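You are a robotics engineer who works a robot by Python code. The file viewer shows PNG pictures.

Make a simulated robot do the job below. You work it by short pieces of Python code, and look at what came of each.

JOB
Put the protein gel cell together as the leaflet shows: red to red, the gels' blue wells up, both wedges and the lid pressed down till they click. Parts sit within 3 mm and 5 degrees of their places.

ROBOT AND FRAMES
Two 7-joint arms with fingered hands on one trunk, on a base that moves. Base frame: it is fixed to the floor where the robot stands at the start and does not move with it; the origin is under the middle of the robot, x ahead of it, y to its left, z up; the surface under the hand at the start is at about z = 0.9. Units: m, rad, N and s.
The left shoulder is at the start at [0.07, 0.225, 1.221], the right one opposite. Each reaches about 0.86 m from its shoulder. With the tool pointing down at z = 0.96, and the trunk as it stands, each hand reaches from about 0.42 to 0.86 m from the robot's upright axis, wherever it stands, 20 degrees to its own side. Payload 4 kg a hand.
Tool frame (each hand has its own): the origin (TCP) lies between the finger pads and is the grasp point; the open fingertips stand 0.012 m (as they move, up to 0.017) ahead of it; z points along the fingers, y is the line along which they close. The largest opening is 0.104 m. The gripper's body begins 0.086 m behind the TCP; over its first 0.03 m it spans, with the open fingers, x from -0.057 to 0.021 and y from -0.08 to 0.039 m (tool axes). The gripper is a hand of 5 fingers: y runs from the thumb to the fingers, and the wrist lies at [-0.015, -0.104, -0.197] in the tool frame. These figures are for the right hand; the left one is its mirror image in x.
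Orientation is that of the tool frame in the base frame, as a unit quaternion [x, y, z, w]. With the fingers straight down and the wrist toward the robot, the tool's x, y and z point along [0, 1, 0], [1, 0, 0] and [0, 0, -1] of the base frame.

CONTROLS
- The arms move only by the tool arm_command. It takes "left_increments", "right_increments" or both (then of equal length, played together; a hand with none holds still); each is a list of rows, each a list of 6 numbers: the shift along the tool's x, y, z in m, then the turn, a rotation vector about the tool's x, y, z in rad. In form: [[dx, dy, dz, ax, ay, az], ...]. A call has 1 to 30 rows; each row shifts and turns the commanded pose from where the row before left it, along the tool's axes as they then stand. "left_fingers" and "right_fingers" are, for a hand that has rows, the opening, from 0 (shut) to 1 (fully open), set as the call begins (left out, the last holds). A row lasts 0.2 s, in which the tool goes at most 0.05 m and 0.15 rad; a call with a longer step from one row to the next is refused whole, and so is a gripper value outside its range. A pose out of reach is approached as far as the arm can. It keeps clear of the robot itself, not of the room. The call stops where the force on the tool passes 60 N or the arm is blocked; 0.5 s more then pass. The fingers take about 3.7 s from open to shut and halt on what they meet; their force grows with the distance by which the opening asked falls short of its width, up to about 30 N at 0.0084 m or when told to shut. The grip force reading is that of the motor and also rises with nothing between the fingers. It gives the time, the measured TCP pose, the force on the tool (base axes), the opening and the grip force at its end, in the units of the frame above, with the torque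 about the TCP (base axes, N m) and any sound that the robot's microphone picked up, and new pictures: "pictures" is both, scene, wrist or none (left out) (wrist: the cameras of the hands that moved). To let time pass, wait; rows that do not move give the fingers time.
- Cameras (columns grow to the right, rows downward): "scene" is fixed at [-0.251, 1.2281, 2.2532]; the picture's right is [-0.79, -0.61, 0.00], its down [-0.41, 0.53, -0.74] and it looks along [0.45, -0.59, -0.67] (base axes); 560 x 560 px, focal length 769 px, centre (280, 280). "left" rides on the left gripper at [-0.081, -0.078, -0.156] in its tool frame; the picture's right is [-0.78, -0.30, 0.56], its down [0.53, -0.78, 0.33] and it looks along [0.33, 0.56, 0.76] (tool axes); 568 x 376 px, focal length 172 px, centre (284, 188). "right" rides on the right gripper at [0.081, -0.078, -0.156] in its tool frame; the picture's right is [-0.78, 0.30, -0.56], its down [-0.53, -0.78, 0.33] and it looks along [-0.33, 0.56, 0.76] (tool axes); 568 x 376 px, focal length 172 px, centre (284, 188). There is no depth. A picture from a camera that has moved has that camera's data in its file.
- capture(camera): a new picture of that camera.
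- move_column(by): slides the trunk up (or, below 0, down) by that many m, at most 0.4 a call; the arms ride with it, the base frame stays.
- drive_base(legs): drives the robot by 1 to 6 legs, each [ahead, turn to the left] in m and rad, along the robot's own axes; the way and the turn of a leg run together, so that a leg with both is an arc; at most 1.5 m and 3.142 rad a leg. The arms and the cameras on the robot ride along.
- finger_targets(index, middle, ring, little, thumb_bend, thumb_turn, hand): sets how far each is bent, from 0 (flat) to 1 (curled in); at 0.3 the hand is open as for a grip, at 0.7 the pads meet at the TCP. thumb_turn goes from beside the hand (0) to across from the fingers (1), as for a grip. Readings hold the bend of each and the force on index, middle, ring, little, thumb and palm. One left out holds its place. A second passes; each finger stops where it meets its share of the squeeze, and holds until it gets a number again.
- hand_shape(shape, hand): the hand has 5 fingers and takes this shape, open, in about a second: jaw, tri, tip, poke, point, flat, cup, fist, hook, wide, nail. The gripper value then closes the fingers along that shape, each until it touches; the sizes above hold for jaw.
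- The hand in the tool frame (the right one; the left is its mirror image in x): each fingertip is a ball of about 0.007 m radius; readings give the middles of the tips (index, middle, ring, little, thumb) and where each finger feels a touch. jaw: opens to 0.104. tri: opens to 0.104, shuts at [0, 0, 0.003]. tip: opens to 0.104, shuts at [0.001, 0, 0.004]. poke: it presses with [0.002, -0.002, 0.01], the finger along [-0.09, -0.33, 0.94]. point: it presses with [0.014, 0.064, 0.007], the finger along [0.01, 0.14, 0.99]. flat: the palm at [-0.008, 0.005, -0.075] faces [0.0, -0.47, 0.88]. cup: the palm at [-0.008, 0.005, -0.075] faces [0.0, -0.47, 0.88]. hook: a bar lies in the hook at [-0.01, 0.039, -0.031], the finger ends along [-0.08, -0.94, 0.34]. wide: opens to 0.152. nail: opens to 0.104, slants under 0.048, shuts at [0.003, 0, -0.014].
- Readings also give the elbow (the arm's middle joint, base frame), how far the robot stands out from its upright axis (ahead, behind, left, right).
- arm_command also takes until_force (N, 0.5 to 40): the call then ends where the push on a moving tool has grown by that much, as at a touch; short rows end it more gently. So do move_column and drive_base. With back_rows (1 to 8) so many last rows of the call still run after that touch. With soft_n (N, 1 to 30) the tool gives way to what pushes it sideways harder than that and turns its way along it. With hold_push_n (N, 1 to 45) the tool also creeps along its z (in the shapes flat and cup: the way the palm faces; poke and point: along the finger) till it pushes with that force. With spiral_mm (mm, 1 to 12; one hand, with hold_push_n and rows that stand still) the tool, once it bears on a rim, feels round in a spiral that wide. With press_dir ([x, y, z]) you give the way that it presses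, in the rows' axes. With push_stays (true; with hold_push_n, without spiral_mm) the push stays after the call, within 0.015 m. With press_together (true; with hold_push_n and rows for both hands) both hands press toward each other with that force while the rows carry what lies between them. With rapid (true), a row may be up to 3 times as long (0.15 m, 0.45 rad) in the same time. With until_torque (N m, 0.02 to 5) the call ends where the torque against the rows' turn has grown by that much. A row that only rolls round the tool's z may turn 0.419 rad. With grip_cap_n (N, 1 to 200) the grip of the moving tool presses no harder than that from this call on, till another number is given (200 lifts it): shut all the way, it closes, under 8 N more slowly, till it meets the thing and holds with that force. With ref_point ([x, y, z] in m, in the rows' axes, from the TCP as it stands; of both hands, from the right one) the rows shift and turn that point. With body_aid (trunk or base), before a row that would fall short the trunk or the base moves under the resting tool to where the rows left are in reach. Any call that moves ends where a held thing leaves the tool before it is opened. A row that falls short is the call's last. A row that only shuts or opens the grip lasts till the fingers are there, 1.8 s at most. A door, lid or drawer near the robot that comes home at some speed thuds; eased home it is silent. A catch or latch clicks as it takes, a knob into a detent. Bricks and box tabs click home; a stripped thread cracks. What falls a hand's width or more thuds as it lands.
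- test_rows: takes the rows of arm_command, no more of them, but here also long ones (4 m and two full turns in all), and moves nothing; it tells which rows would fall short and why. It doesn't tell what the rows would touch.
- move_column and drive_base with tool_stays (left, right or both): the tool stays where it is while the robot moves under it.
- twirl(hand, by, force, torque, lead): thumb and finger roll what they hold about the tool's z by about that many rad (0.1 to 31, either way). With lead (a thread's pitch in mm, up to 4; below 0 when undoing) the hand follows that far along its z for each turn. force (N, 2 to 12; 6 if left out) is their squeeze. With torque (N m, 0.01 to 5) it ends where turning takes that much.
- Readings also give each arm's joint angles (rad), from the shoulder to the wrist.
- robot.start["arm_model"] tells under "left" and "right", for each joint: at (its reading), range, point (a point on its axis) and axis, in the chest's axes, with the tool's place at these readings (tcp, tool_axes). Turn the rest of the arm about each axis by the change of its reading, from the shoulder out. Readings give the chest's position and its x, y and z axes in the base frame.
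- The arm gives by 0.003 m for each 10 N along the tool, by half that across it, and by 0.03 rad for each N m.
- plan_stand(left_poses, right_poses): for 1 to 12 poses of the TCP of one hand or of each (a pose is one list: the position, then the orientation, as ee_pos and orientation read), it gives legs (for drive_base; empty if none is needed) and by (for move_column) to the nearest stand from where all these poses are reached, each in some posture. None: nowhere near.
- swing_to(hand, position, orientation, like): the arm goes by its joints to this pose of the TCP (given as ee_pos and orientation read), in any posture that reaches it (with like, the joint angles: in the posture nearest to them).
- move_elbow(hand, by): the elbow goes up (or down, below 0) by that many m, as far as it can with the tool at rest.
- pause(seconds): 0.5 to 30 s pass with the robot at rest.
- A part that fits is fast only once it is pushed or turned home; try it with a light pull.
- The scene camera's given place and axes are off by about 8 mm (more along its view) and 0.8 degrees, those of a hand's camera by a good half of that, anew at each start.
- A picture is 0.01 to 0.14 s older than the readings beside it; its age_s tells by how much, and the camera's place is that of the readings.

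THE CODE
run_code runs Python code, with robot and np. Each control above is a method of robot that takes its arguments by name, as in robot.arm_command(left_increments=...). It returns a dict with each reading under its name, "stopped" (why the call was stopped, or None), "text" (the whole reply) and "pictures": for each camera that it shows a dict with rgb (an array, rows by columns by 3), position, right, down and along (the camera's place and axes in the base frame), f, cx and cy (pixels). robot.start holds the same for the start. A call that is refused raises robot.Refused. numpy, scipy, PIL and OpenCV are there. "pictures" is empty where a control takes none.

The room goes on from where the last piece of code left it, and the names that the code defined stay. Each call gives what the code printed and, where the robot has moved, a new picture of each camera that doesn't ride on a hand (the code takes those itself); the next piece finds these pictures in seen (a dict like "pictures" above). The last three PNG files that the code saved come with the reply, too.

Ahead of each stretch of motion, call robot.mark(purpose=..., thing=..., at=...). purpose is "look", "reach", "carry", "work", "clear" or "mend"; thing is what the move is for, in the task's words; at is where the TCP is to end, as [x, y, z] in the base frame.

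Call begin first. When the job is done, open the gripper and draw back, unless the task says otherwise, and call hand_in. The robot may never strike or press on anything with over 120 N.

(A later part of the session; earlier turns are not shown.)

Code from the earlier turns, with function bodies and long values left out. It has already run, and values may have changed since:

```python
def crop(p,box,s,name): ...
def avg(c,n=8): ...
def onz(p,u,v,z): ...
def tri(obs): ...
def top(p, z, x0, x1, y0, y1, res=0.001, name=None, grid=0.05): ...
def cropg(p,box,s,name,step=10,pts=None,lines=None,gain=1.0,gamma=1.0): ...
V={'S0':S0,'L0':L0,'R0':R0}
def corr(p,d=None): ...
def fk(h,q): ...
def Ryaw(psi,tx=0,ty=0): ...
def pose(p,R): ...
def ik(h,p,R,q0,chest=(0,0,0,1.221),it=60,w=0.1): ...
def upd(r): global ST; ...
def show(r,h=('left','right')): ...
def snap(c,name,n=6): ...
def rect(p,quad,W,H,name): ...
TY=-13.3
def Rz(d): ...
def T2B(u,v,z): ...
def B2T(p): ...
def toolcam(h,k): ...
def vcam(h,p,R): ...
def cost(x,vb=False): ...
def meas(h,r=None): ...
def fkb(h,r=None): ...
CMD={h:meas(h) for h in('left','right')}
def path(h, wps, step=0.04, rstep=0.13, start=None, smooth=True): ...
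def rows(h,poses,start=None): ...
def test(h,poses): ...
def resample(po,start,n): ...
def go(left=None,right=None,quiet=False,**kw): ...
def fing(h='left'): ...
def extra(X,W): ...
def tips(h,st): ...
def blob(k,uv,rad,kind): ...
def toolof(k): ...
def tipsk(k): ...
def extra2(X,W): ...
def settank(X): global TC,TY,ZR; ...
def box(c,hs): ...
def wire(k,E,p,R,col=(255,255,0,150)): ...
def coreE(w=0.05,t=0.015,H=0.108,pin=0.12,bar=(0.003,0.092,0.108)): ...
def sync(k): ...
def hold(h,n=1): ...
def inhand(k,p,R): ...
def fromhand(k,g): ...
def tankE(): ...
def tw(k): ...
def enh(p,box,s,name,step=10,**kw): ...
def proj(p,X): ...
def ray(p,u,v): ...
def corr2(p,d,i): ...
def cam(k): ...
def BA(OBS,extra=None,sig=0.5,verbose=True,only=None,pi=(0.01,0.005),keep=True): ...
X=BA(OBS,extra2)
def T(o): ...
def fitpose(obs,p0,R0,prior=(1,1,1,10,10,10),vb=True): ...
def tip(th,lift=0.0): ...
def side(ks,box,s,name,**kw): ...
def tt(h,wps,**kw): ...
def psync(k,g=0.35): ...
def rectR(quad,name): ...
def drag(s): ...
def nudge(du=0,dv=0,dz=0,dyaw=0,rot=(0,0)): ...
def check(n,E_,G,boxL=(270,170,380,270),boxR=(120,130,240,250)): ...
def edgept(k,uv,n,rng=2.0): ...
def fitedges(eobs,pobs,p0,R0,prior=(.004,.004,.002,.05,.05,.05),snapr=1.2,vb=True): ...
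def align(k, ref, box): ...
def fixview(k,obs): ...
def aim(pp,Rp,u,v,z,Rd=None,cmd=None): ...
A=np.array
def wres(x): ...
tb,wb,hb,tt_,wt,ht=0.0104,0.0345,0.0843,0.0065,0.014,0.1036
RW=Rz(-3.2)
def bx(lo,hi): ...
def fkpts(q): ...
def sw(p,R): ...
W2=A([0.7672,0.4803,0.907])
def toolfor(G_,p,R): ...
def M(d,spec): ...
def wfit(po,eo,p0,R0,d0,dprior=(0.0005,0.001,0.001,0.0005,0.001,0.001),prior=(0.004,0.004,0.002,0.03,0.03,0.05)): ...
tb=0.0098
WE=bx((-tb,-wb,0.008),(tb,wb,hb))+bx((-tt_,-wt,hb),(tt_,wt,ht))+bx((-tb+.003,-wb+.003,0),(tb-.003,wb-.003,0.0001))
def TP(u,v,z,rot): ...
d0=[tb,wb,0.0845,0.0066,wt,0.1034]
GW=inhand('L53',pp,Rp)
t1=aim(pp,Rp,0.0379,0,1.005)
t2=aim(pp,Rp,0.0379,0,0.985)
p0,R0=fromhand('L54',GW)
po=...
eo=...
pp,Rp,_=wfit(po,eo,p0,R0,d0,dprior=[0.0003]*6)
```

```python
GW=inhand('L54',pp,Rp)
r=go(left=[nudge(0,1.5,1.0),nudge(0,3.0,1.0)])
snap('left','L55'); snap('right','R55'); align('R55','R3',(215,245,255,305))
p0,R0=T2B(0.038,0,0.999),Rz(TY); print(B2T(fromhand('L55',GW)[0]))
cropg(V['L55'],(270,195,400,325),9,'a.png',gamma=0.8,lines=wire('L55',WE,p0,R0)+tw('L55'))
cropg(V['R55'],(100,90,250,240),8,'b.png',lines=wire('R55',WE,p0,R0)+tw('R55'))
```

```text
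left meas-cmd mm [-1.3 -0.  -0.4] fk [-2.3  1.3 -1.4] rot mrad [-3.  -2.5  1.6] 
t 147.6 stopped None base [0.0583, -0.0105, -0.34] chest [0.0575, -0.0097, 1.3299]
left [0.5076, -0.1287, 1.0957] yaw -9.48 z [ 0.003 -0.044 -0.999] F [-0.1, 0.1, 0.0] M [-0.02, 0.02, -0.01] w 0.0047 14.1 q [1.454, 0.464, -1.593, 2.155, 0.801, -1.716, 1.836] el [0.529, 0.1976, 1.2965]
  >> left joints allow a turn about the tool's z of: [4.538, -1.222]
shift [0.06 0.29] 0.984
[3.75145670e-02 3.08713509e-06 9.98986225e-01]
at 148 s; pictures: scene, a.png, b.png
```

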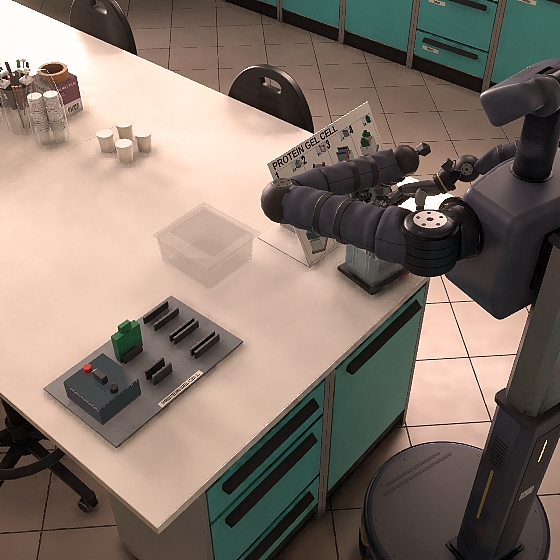

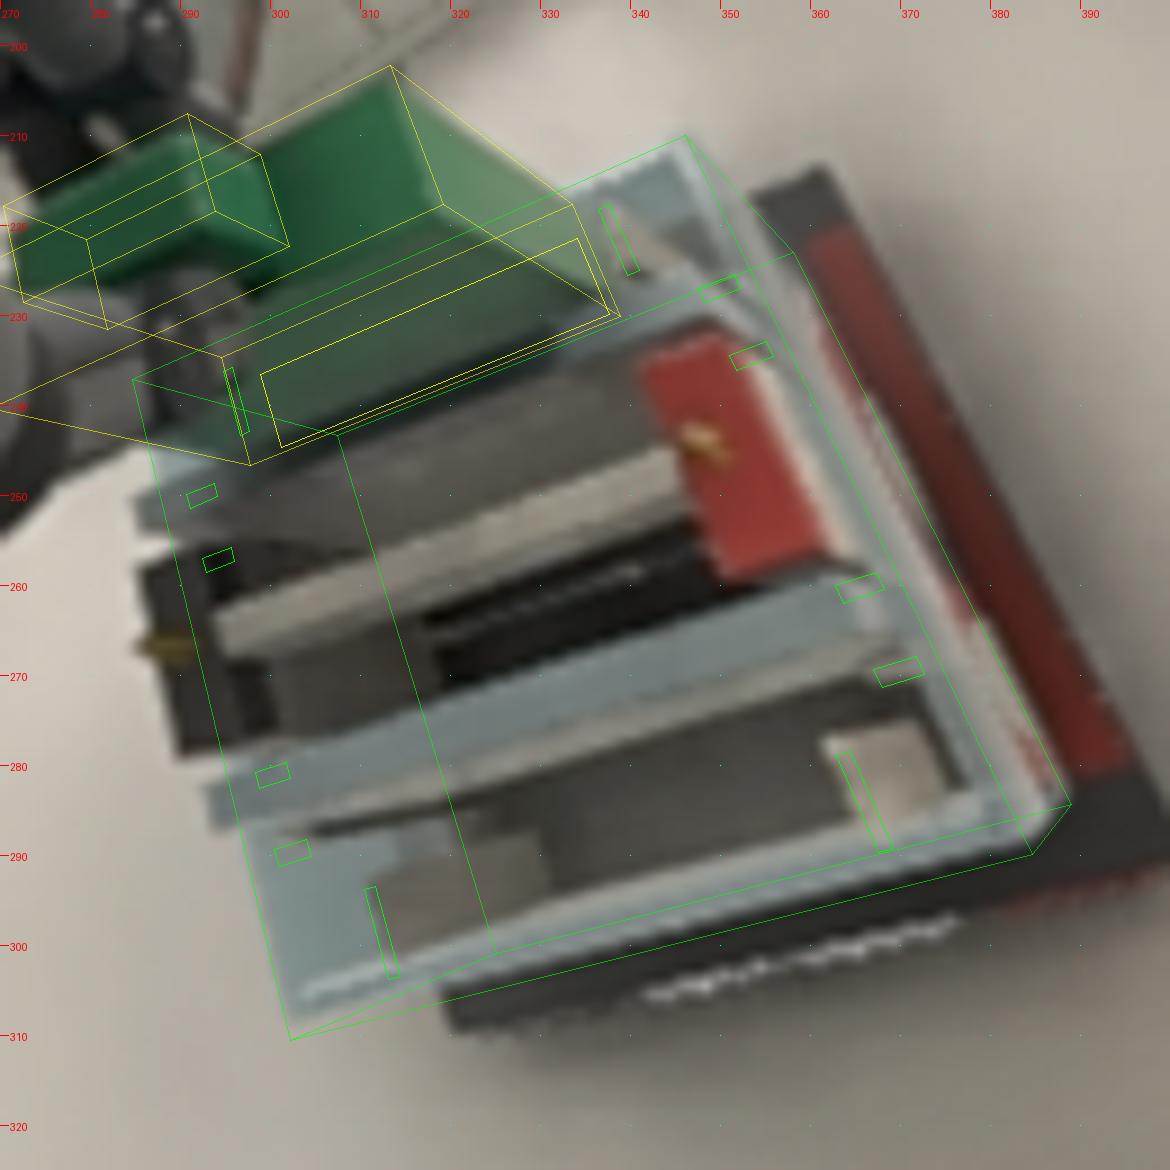

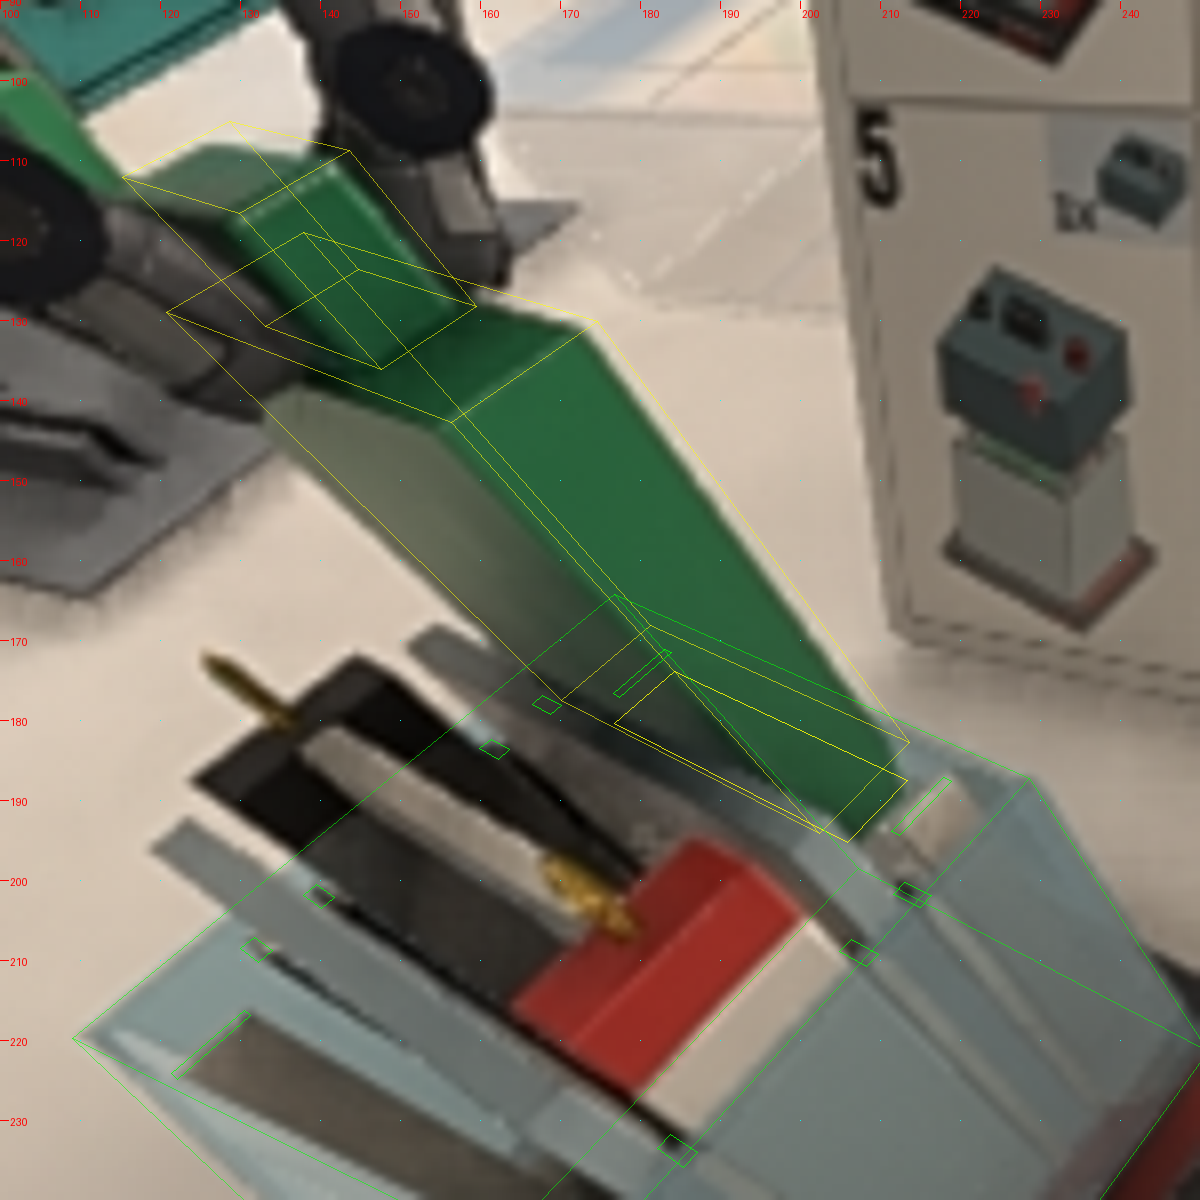

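```python
dz=(1.0375-CMD['left'][0][2])*1000
r=go(left=path('left',[nudge(0.4,0,-6),nudge(0.6,0,dz)],step=0.005),until_force=4)
snap('left','L56'); snap('right','R56'); align('R56','R3',(215,245,255,305))
p0,R0=fromhand('L56',GW); print(B2T(p0))
cropg(V['L56'],(250,185,400,335),8,'a.png',gamma=0.8,lines=tw('L56'))
cropg(V['R56'],(100,110,260,270),7,'b.png',lines=wire('R56',WE,T2B(0.038,0,p0[2]),Rz(TY)))
fing()
```

```text
left meas-cmd mm [ 1.2 -1.1 -1.1] fk [ 1.2  2.2 -0.7] rot mrad [-1.7 -4.1  1.6] 
t 150.5 stopped None base [0.0583, -0.0105, -0.34] chest [0.0588, -0.0089, 1.3304]
left [0.5107, -0.1299, 1.0364] yaw -9.48 z [ 0.005 -0.043 -0.999] F [0.2, -0.3, 1.7] M [-0.01, 0.05, 0.03] w 0.0047 13.7 q [1.363, 0.461, -1.696, 2.105, 0.66, -1.634, 1.869] el [0.5243, 0.1959, 1.2668]
  >> left joints allow a turn about the tool's z of: [1.396, -1.222]
shift [0.02 0.44] 0.973
[4.05295732e-02 8.72972900e-04 9.40746298e-01]
left_shape tri
left_bend [0.69, 0.68, 1.0, 1.0, 0.65, 1.0]
left_finger forces [9.1, 5.4, 0.0, 0.0, 16.8, 0.0]
left_fingertips [[-0.01, 0.0068, 0.004], [0.0083, 0.0089, 0.0042], [0.0254, -0.0036, -0.065], [0.037, -0.005, -0.0695], [-0.0004, -0.0168, 0.003]]
left_touch [[-0.0101, 0.0017, 0.004], [0.0051, 0.0053, 0.0078], None, None, [-0.0008, -0.0117, 0.0049]]
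at 150 s; pictures: scene, a.png, b.png
```

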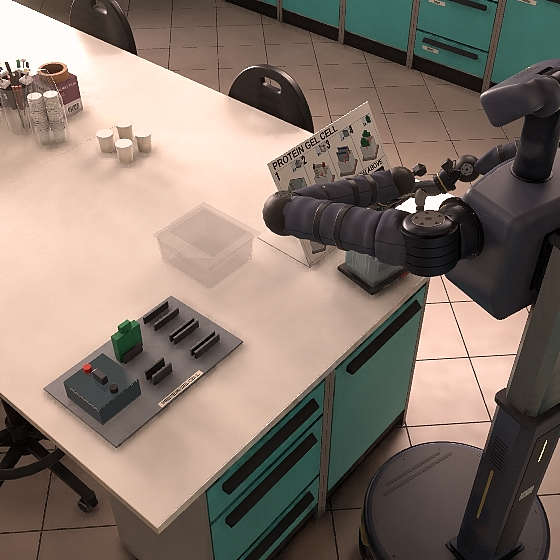

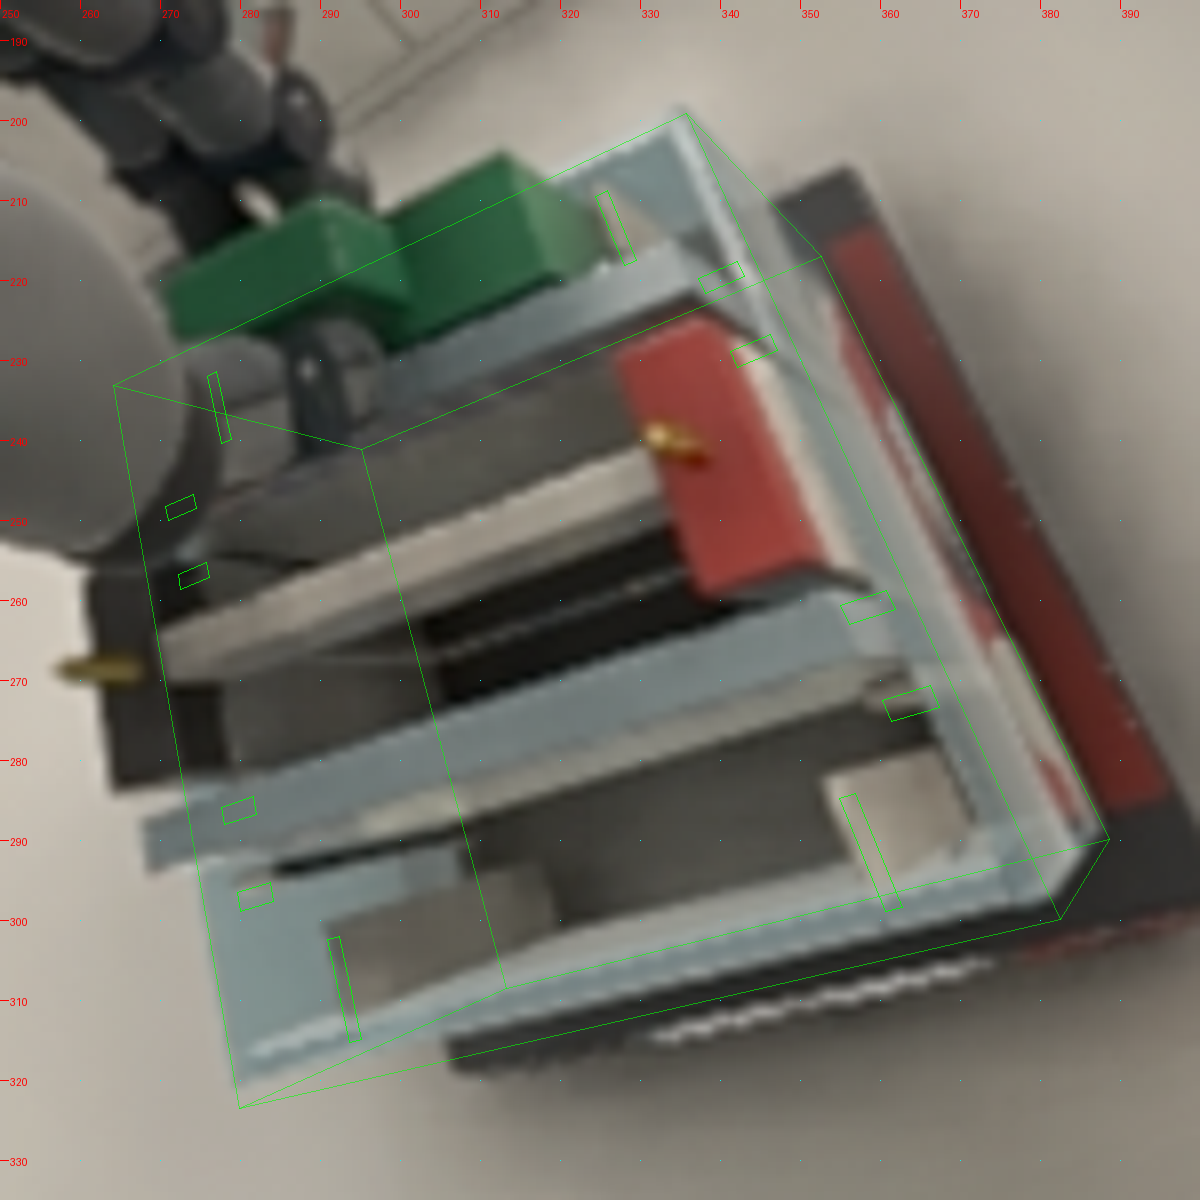

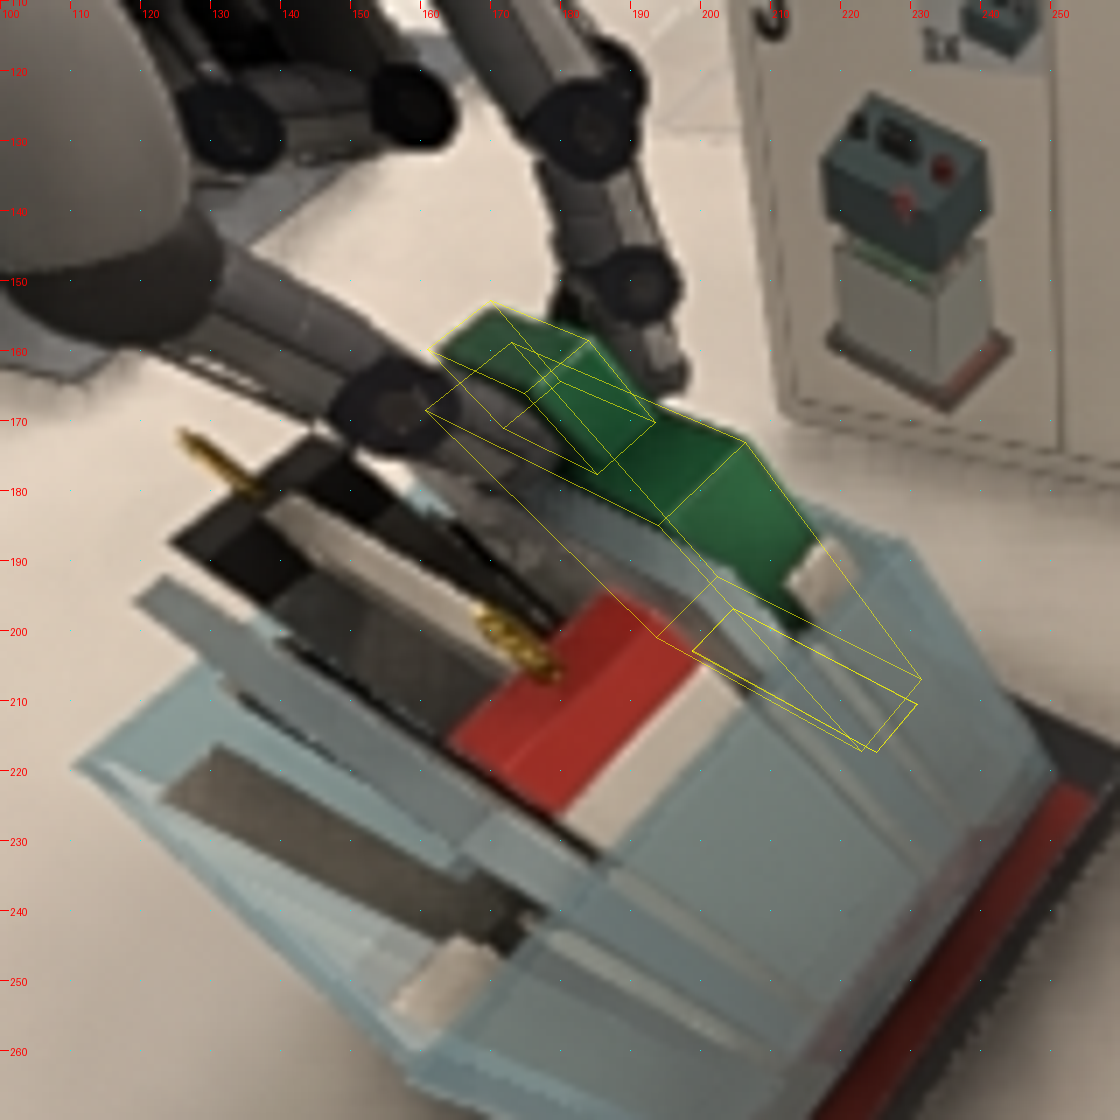

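```python
robot.mark(purpose='clear',thing='wedge',at=list(map(float,T2B(0.042,0,1.07))))
r=go(left=[nudge(0,0,1.5),nudge(0,0,2.5),nudge(0,0,3)],left_fingers=0.33)
snap('left','L57'); snap('right','R57'); align('R57','R3',(215,245,255,305))
cropg(V['L57'],(250,185,400,335),8,'a.png',gamma=0.8)
cropg(V['R57'],(150,140,250,240),11,'b.png',lines=wire('R57',WE,T2B(0.038,0,0.923),Rz(TY)))
print(r['text'])
```

```text
left meas-cmd mm [-0.4 -0.2 -2.4] fk [ 1.3  1.2 -1. ] rot mrad [-2.8  0.3  1.5] 
t 151.5 stopped None base [0.0583, -0.0105, -0.34] chest [0.0592, -0.0091, 1.3303]
left [0.5091, -0.129, 1.0381] yaw -9.48 z [ 0.001 -0.044 -0.999] F [-0.7, -0.2, 0.5] M [-0.01, 0.02, 0.01] w 0.0311 0.1 q [1.367, 0.459, -1.691, 2.107, 0.665, -1.639, 1.868] el [0.5249, 0.1964, 1.2681]
  >> left joints allow a turn about the tool's z of: [1.396, -1.222]
shift [0.08 0.22] 0.989
time_s: 151.5
left_ee_pos: [0.5091, -0.129, 1.0381]
left_orientation: [0.763, 0.646, -0.014, 0.017]
left_force: [-0.7, -0.2, 0.5]
left_moment: [-0.01, 0.02, 0.01]
left_gripper_width: 0.0311
left_gripper_force: 0.1
left_shape: tri
left_bend: [0.58, 0.58, 1.0, 1.0, 0.55, 1.0]
left_finger forces: [0.0, 0.1, 0.0, 0.0, 0.1, 0.0]
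left_fingertips: [[-0.0091, 0.0219, 0.0045], [0.0074, 0.0234, 0.0025], [0.025, -0.007, -0.0631], [0.0376, -0.0068, -0.0679], [0.0005, -0.0263, 0.0032]]
left_joint angles: [1.367, 0.459, -1.691, 2.107, 0.665, -1.639, 1.868]
left_elbow: [0.5249, 0.1964, 1.2681]
right_ee_pos: [0.4852, -0.2612, 0.9798]
right_orientation: [0.655, 0.652, 0.271, -0.269]
right_force: [0.2, 0.8, -0.9]
right_moment: [-0.02, 0.0, -0.01]
right_gripper_width: 0.104
right_gripper_force: 0.1
right_shape: jaw
right_bend: [0.3, 0.3, 0.3, 0.3, 0.3, 0.97]
right_finger forces: [0.0, 0.0, 0.1, 0.0, 0.0, 0.0]
right_fingertips: [[0.0062, 0.0576, 0.0025], [-0.0111, 0.0585, 0.0034], [-0.028, 0.0594, 0.0005], [-0.0429, 0.0577, -0.0189], [-0.0006, -0.0592, 0.0023]]
right_joint angles: [1.077, 0.96, -1.634, 1.798, -1.433, 0.267, -2.737]
right_elbow: [0.13, -0.549, 1.231]
left joints allow a turn about the tool's z of: [1.396, -1.222]
trunk travel left (down, up): [-0.826, 0.114]
robot x, y, heading: [0.0583, -0.0105, -0.34]
stands out: [0.571, 0.27, 0.416, 0.553]
chest position: [0.0592, -0.0091, 1.3303]
chest axes: [[0.9416, -0.3368, -0.0002], [0.3368, 0.9416, 0.0001], [0.0002, -0.0001, 1.0]]
at 151 s; pictures: scene, a.png, b.png
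```

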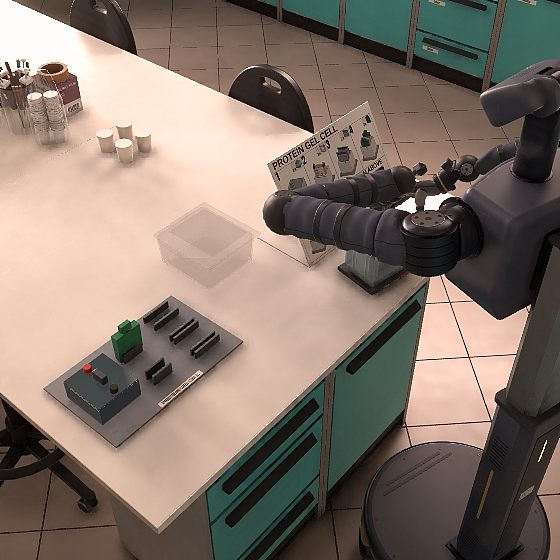

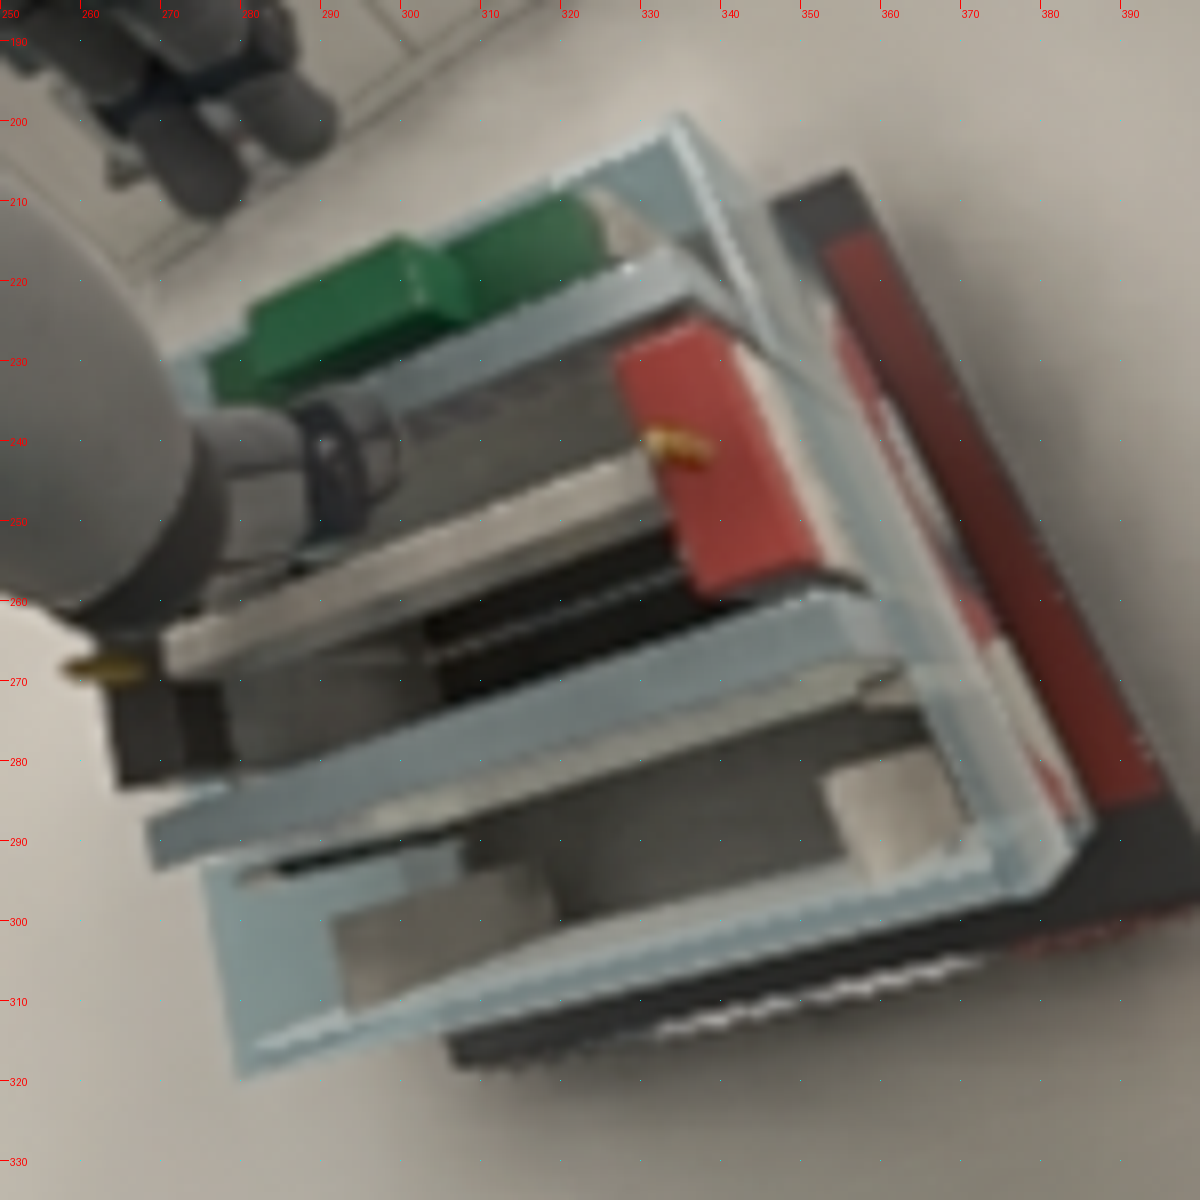

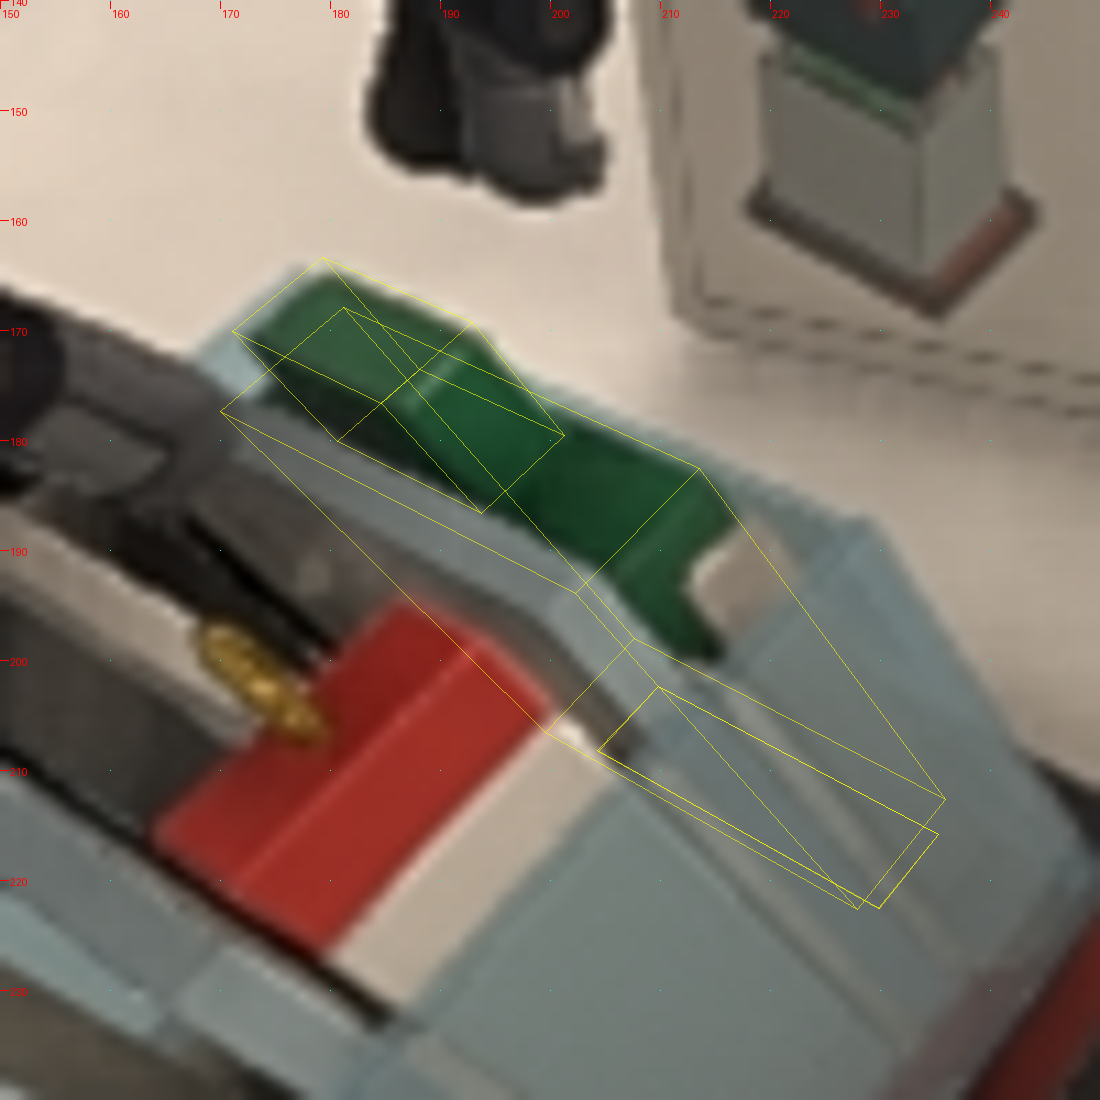

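```python
pre=A([W2[0]-0.001,W2[1]+0.0005,1.036])
out=[(T2B(0.043,0.0,1.066),Ryaw(-10)),(T2B(0.055,0.06,1.082),Ryaw(-10)),(T2B(0.085,0.19,1.08),Ryaw(-9)),(A([0.67,0.24,1.07]),Ryaw(-7)),(A([0.75,0.42,1.052]),Ryaw(-4)),(pre,Ryaw(-3))]
tt('left',out)
robot.mark(purpose='reach',thing='wedge',at=[float(W2[0]),float(W2[1]),1.0028])
r=go(left=path('left',out,step=0.04))
snap('left','L58'); snap('right','R58'); align('R58','R3',(215,245,255,305))
cropg(V['L58'],(230,170,370,310),8,'a.png',gamma=0.8,lines=wire('L58',WE,W2,RW))
cropg(V['R58'],(100,140,260,290),7,'b.png')
print(toolof('L58')[0])
```

```text
every row is in reach
left meas-cmd mm [-1.6  1.7 -3.7] fk [-2.3  2.6 -3.1] rot mrad [0.  0.  1.5] 
t 155.7 stopped None base [0.0583, -0.0105, -0.34] chest [0.0586, -0.0103, 1.3325]
left [0.7646, 0.4825, 1.0323] yaw -2.92 z [ 0.  0. -1.] F [-1.1, -0.1, -0.2] M [0.0, -0.03, 0.02] w 0.0367 0.1 q [1.314, 1.447, -1.632, 1.056, 1.819, -0.642, -0.187] el [0.3635, 0.4635, 1.3161]
  >> left joints allow a turn about the tool's z of: [0.698, -1.92]
shift [0.1 0.2] 0.991
[0.76509549 0.48394071 1.03274972]
at 156 s; pictures: scene, a.png, b.png
```

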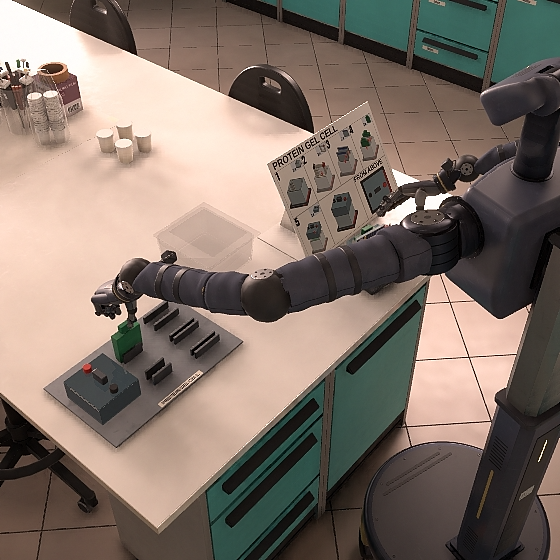

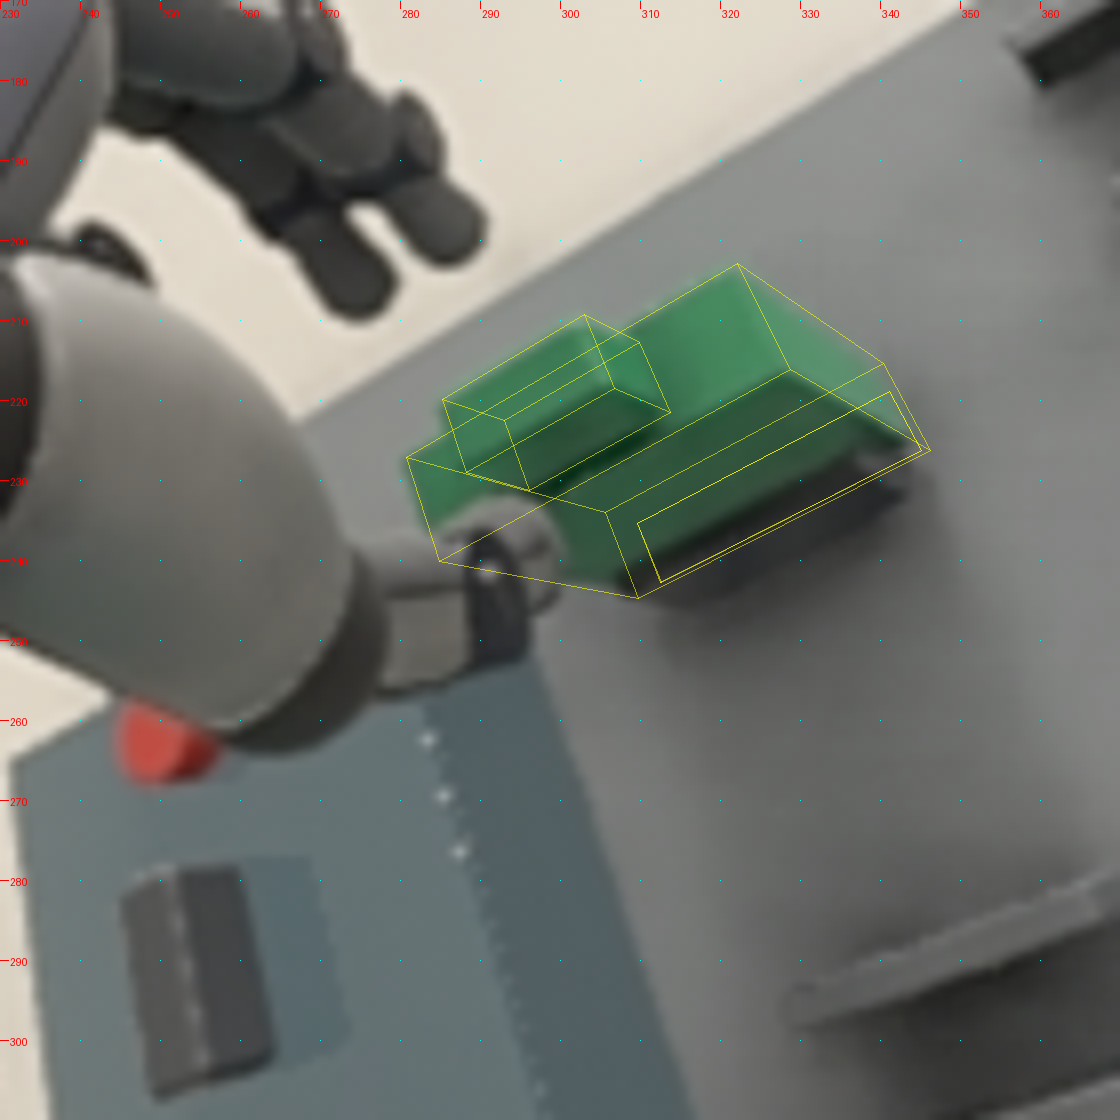

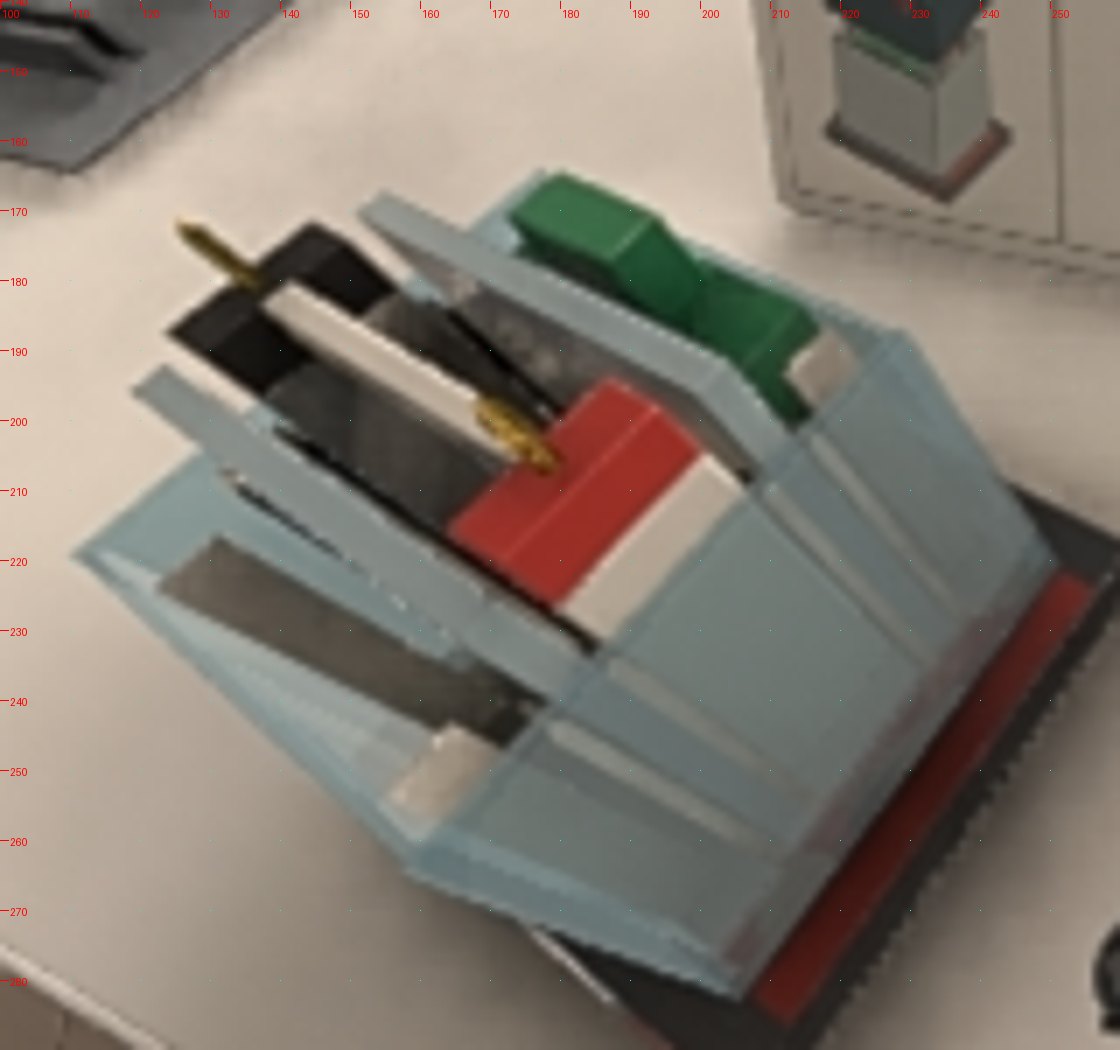

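```python
r=go(left=path('left',[(A([0.7688,0.4795,1.022]),Ryaw(-2.5)),(A([0.7688,0.4795,1.0048]),Ryaw(-2.5))],step=0.012))
snap('left','L59')
cropg(V['L59'],(250,170,350,270),10,'a.png',gamma=0.8,lines=wire('L59',WE,W2,RW))
print(toolof('L59')[0], inhand('L59',W2+A([0,0,ht]),RW)[0]); fing()
```

```text
left meas-cmd mm [-2.1  2.1 -3.8] fk [-1.8  2.2 -2.9] rot mrad [1.4 1.4 4. ] 
t 156.7 stopped None base [0.0583, -0.0105, -0.34] chest [0.0597, -0.0102, 1.3323]
left [0.7667, 0.4816, 1.001] yaw -2.27 z [-0.001  0.001 -1.   ] F [-0.3, -0.2, 0.2] M [0.02, 0.0, -0.02] w 0.0367 0.1 q [1.241, 1.405, -1.644, 1.011, 1.878, -0.569, -0.213] el [0.3785, 0.4553, 1.3052]
  >> left joints allow a turn about the tool's z of: [0.524, 0.0]
[0.76769104 0.4817864  1.00079254] [-0.00148616 -0.00043714 -0.00981005]
left_shape tri
left_bend [0.56, 0.57, 0.95, 0.97, 0.55, 1.0]
left_finger forces [0.0, 0.0, 0.0, 0.0, 0.0, 0.0]
left_fingertips [[-0.0087, 0.0244, 0.0038], [0.0091, 0.0254, 0.0026], [0.0247, -0.0072, -0.056], [0.0366, -0.0094, -0.063], [-0.0004, -0.025, 0.0023]]
at 157 s; pictures: scene, a.png
```

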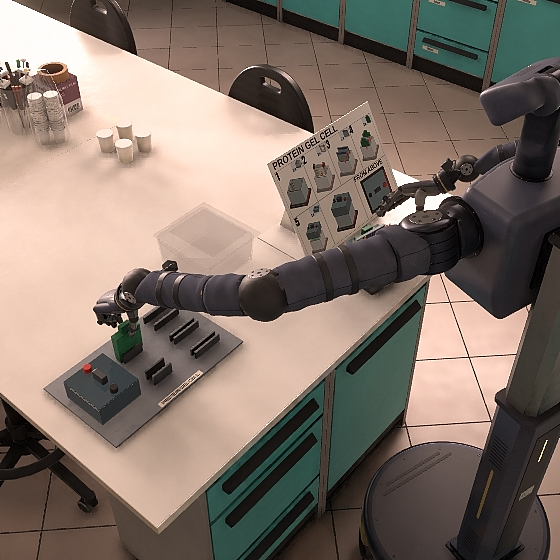

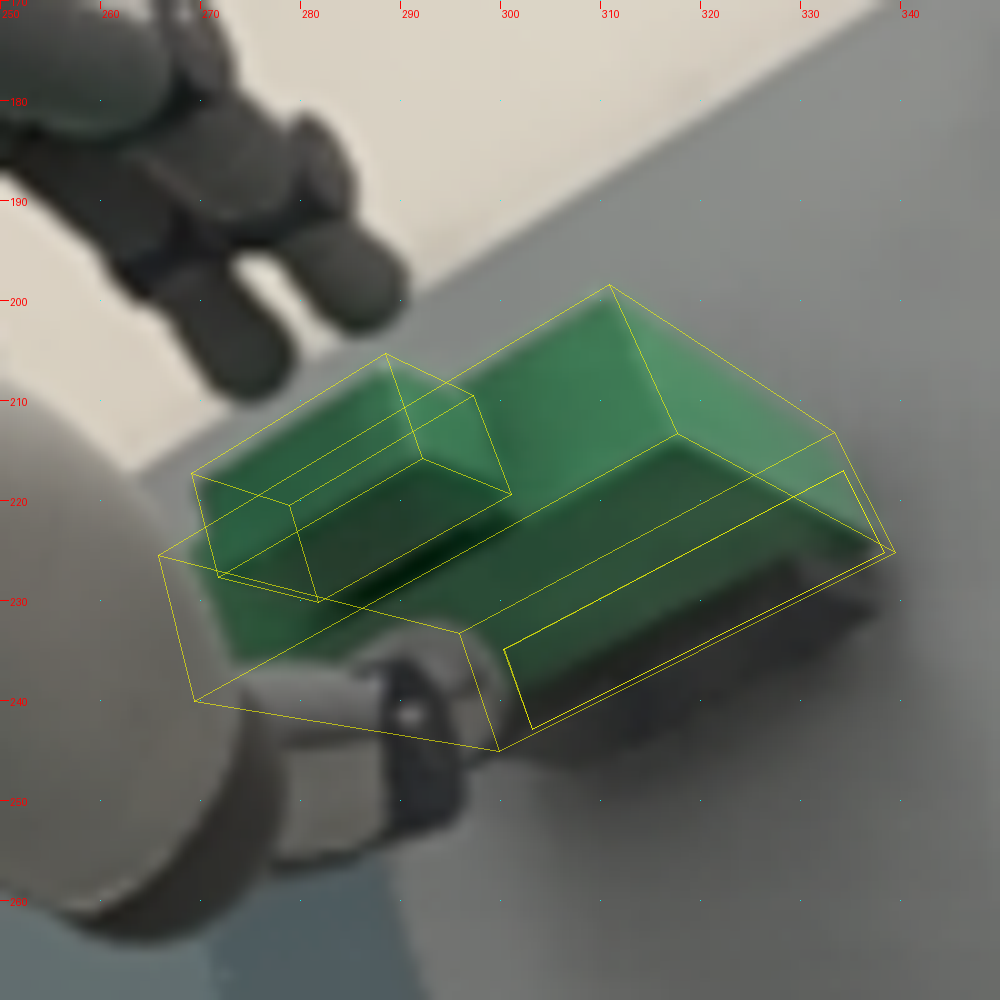

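```python
p,R=CMD['left']
r=go(left=[(p+A([0.0005,-0.0005,0.0026]),R)],left_fingers=0.22,quiet=True)
r=go(left=hold('left',1),left_fingers=0,grip_cap_n=14); fing()
snap('left','L60'); g=inhand('L60',W2,RW); print(g[0])
robot.mark(purpose='carry',thing='wedge',at=list(map(float,T2B(-0.035,0,1.037))))
p,R=CMD['left']
r=go(left=path('left',[(p+A([0,0,0.036]),R)],step=0.009))
snap('left','L61')
p0,R0=fromhand('L61',g)
cropg(V['L61'],(250,170,350,270),10,'a.png',gamma=0.8,lines=wire('L61',WE,p0,R0))
fing()
```

```text
left meas-cmd mm [-2.2  2.5 -3. ] fk [-2.   2.1 -2.7] rot mrad [1.4 1.4 4. ] 
left meas-cmd mm [-1.9  2.2 -2.8] fk [-2.   1.9 -2.6] rot mrad [1.4 1.4 4. ] 
t 158.8 stopped None base [0.0583, -0.0105, -0.34] chest [0.0594, -0.0105, 1.3323]
left [0.7674, 0.4812, 1.0046] yaw -2.27 z [-0.001  0.001 -1.   ] F [0.5, -0.9, 0.0] M [-0.03, -0.07, 0.01] w 0.0081 14.5 q [1.246, 1.408, -1.641, 1.016, 1.869, -0.574, -0.206] el [0.3745, 0.4581, 1.3088]
  >> left joints allow a turn about the tool's z of: [0.524, 0.0]
left_shape tri
left_bend [0.67, 0.68, 0.98, 0.99, 0.65, 1.0]
left_finger forces [8.5, 4.8, 0.0, 0.0, 12.7, 0.1]
left_fingertips [[-0.0086, 0.0089, 0.0037], [0.0092, 0.0103, 0.0043], [0.0254, -0.0073, -0.0592], [0.0346, -0.0083, -0.066], [-0.0007, -0.0141, 0.004]]
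left_touch [[-0.0083, 0.0052, 0.0039], [0.0091, 0.0052, 0.0038], None, None, [0.0, -0.0085, 0.0029]]
[-0.00163685 -0.00094612  0.09734996]
left meas-cmd mm [-2.7  3.2 -4. ] fk [-2.8  2.9 -3.2] rot mrad [1.4 1.4 4. ] 
t 160.1 stopped None base [0.0583, -0.0105, -0.34] chest [0.0594, -0.0104, 1.3323]
left [0.7666, 0.4822, 1.0394] yaw -2.27 z [-0.001  0.001 -1.   ] F [0.2, -0.2, -0.4] M [0.0, -0.02, 0.0] w 0.0081 13.7 q [1.312, 1.449, -1.599, 1.065, 1.775, -0.667, -0.152] el [0.3622, 0.4644, 1.3206]
  >> left joints allow a turn about the tool's z of: [0.698, -1.92]
left_shape tri
left_bend [0.68, 0.68, 1.0, 1.0, 0.65, 1.0]
left_finger forces [7.3, 5.2, 0.0, 0.1, 12.5, 0.0]
left_fingertips [[-0.008, 0.0086, 0.0034], [0.0087, 0.0098, 0.0026], [0.0246, -0.0036, -0.0646], [0.0371, -0.0066, -0.0702], [-0.0007, -0.0141, 0.004]]
left_touch [[-0.0084, 0.0045, 0.0049], [0.0089, 0.0046, 0.004], None, None, [-0.0004, -0.0087, 0.0036]]
at 160 s; pictures: scene, a.png
```

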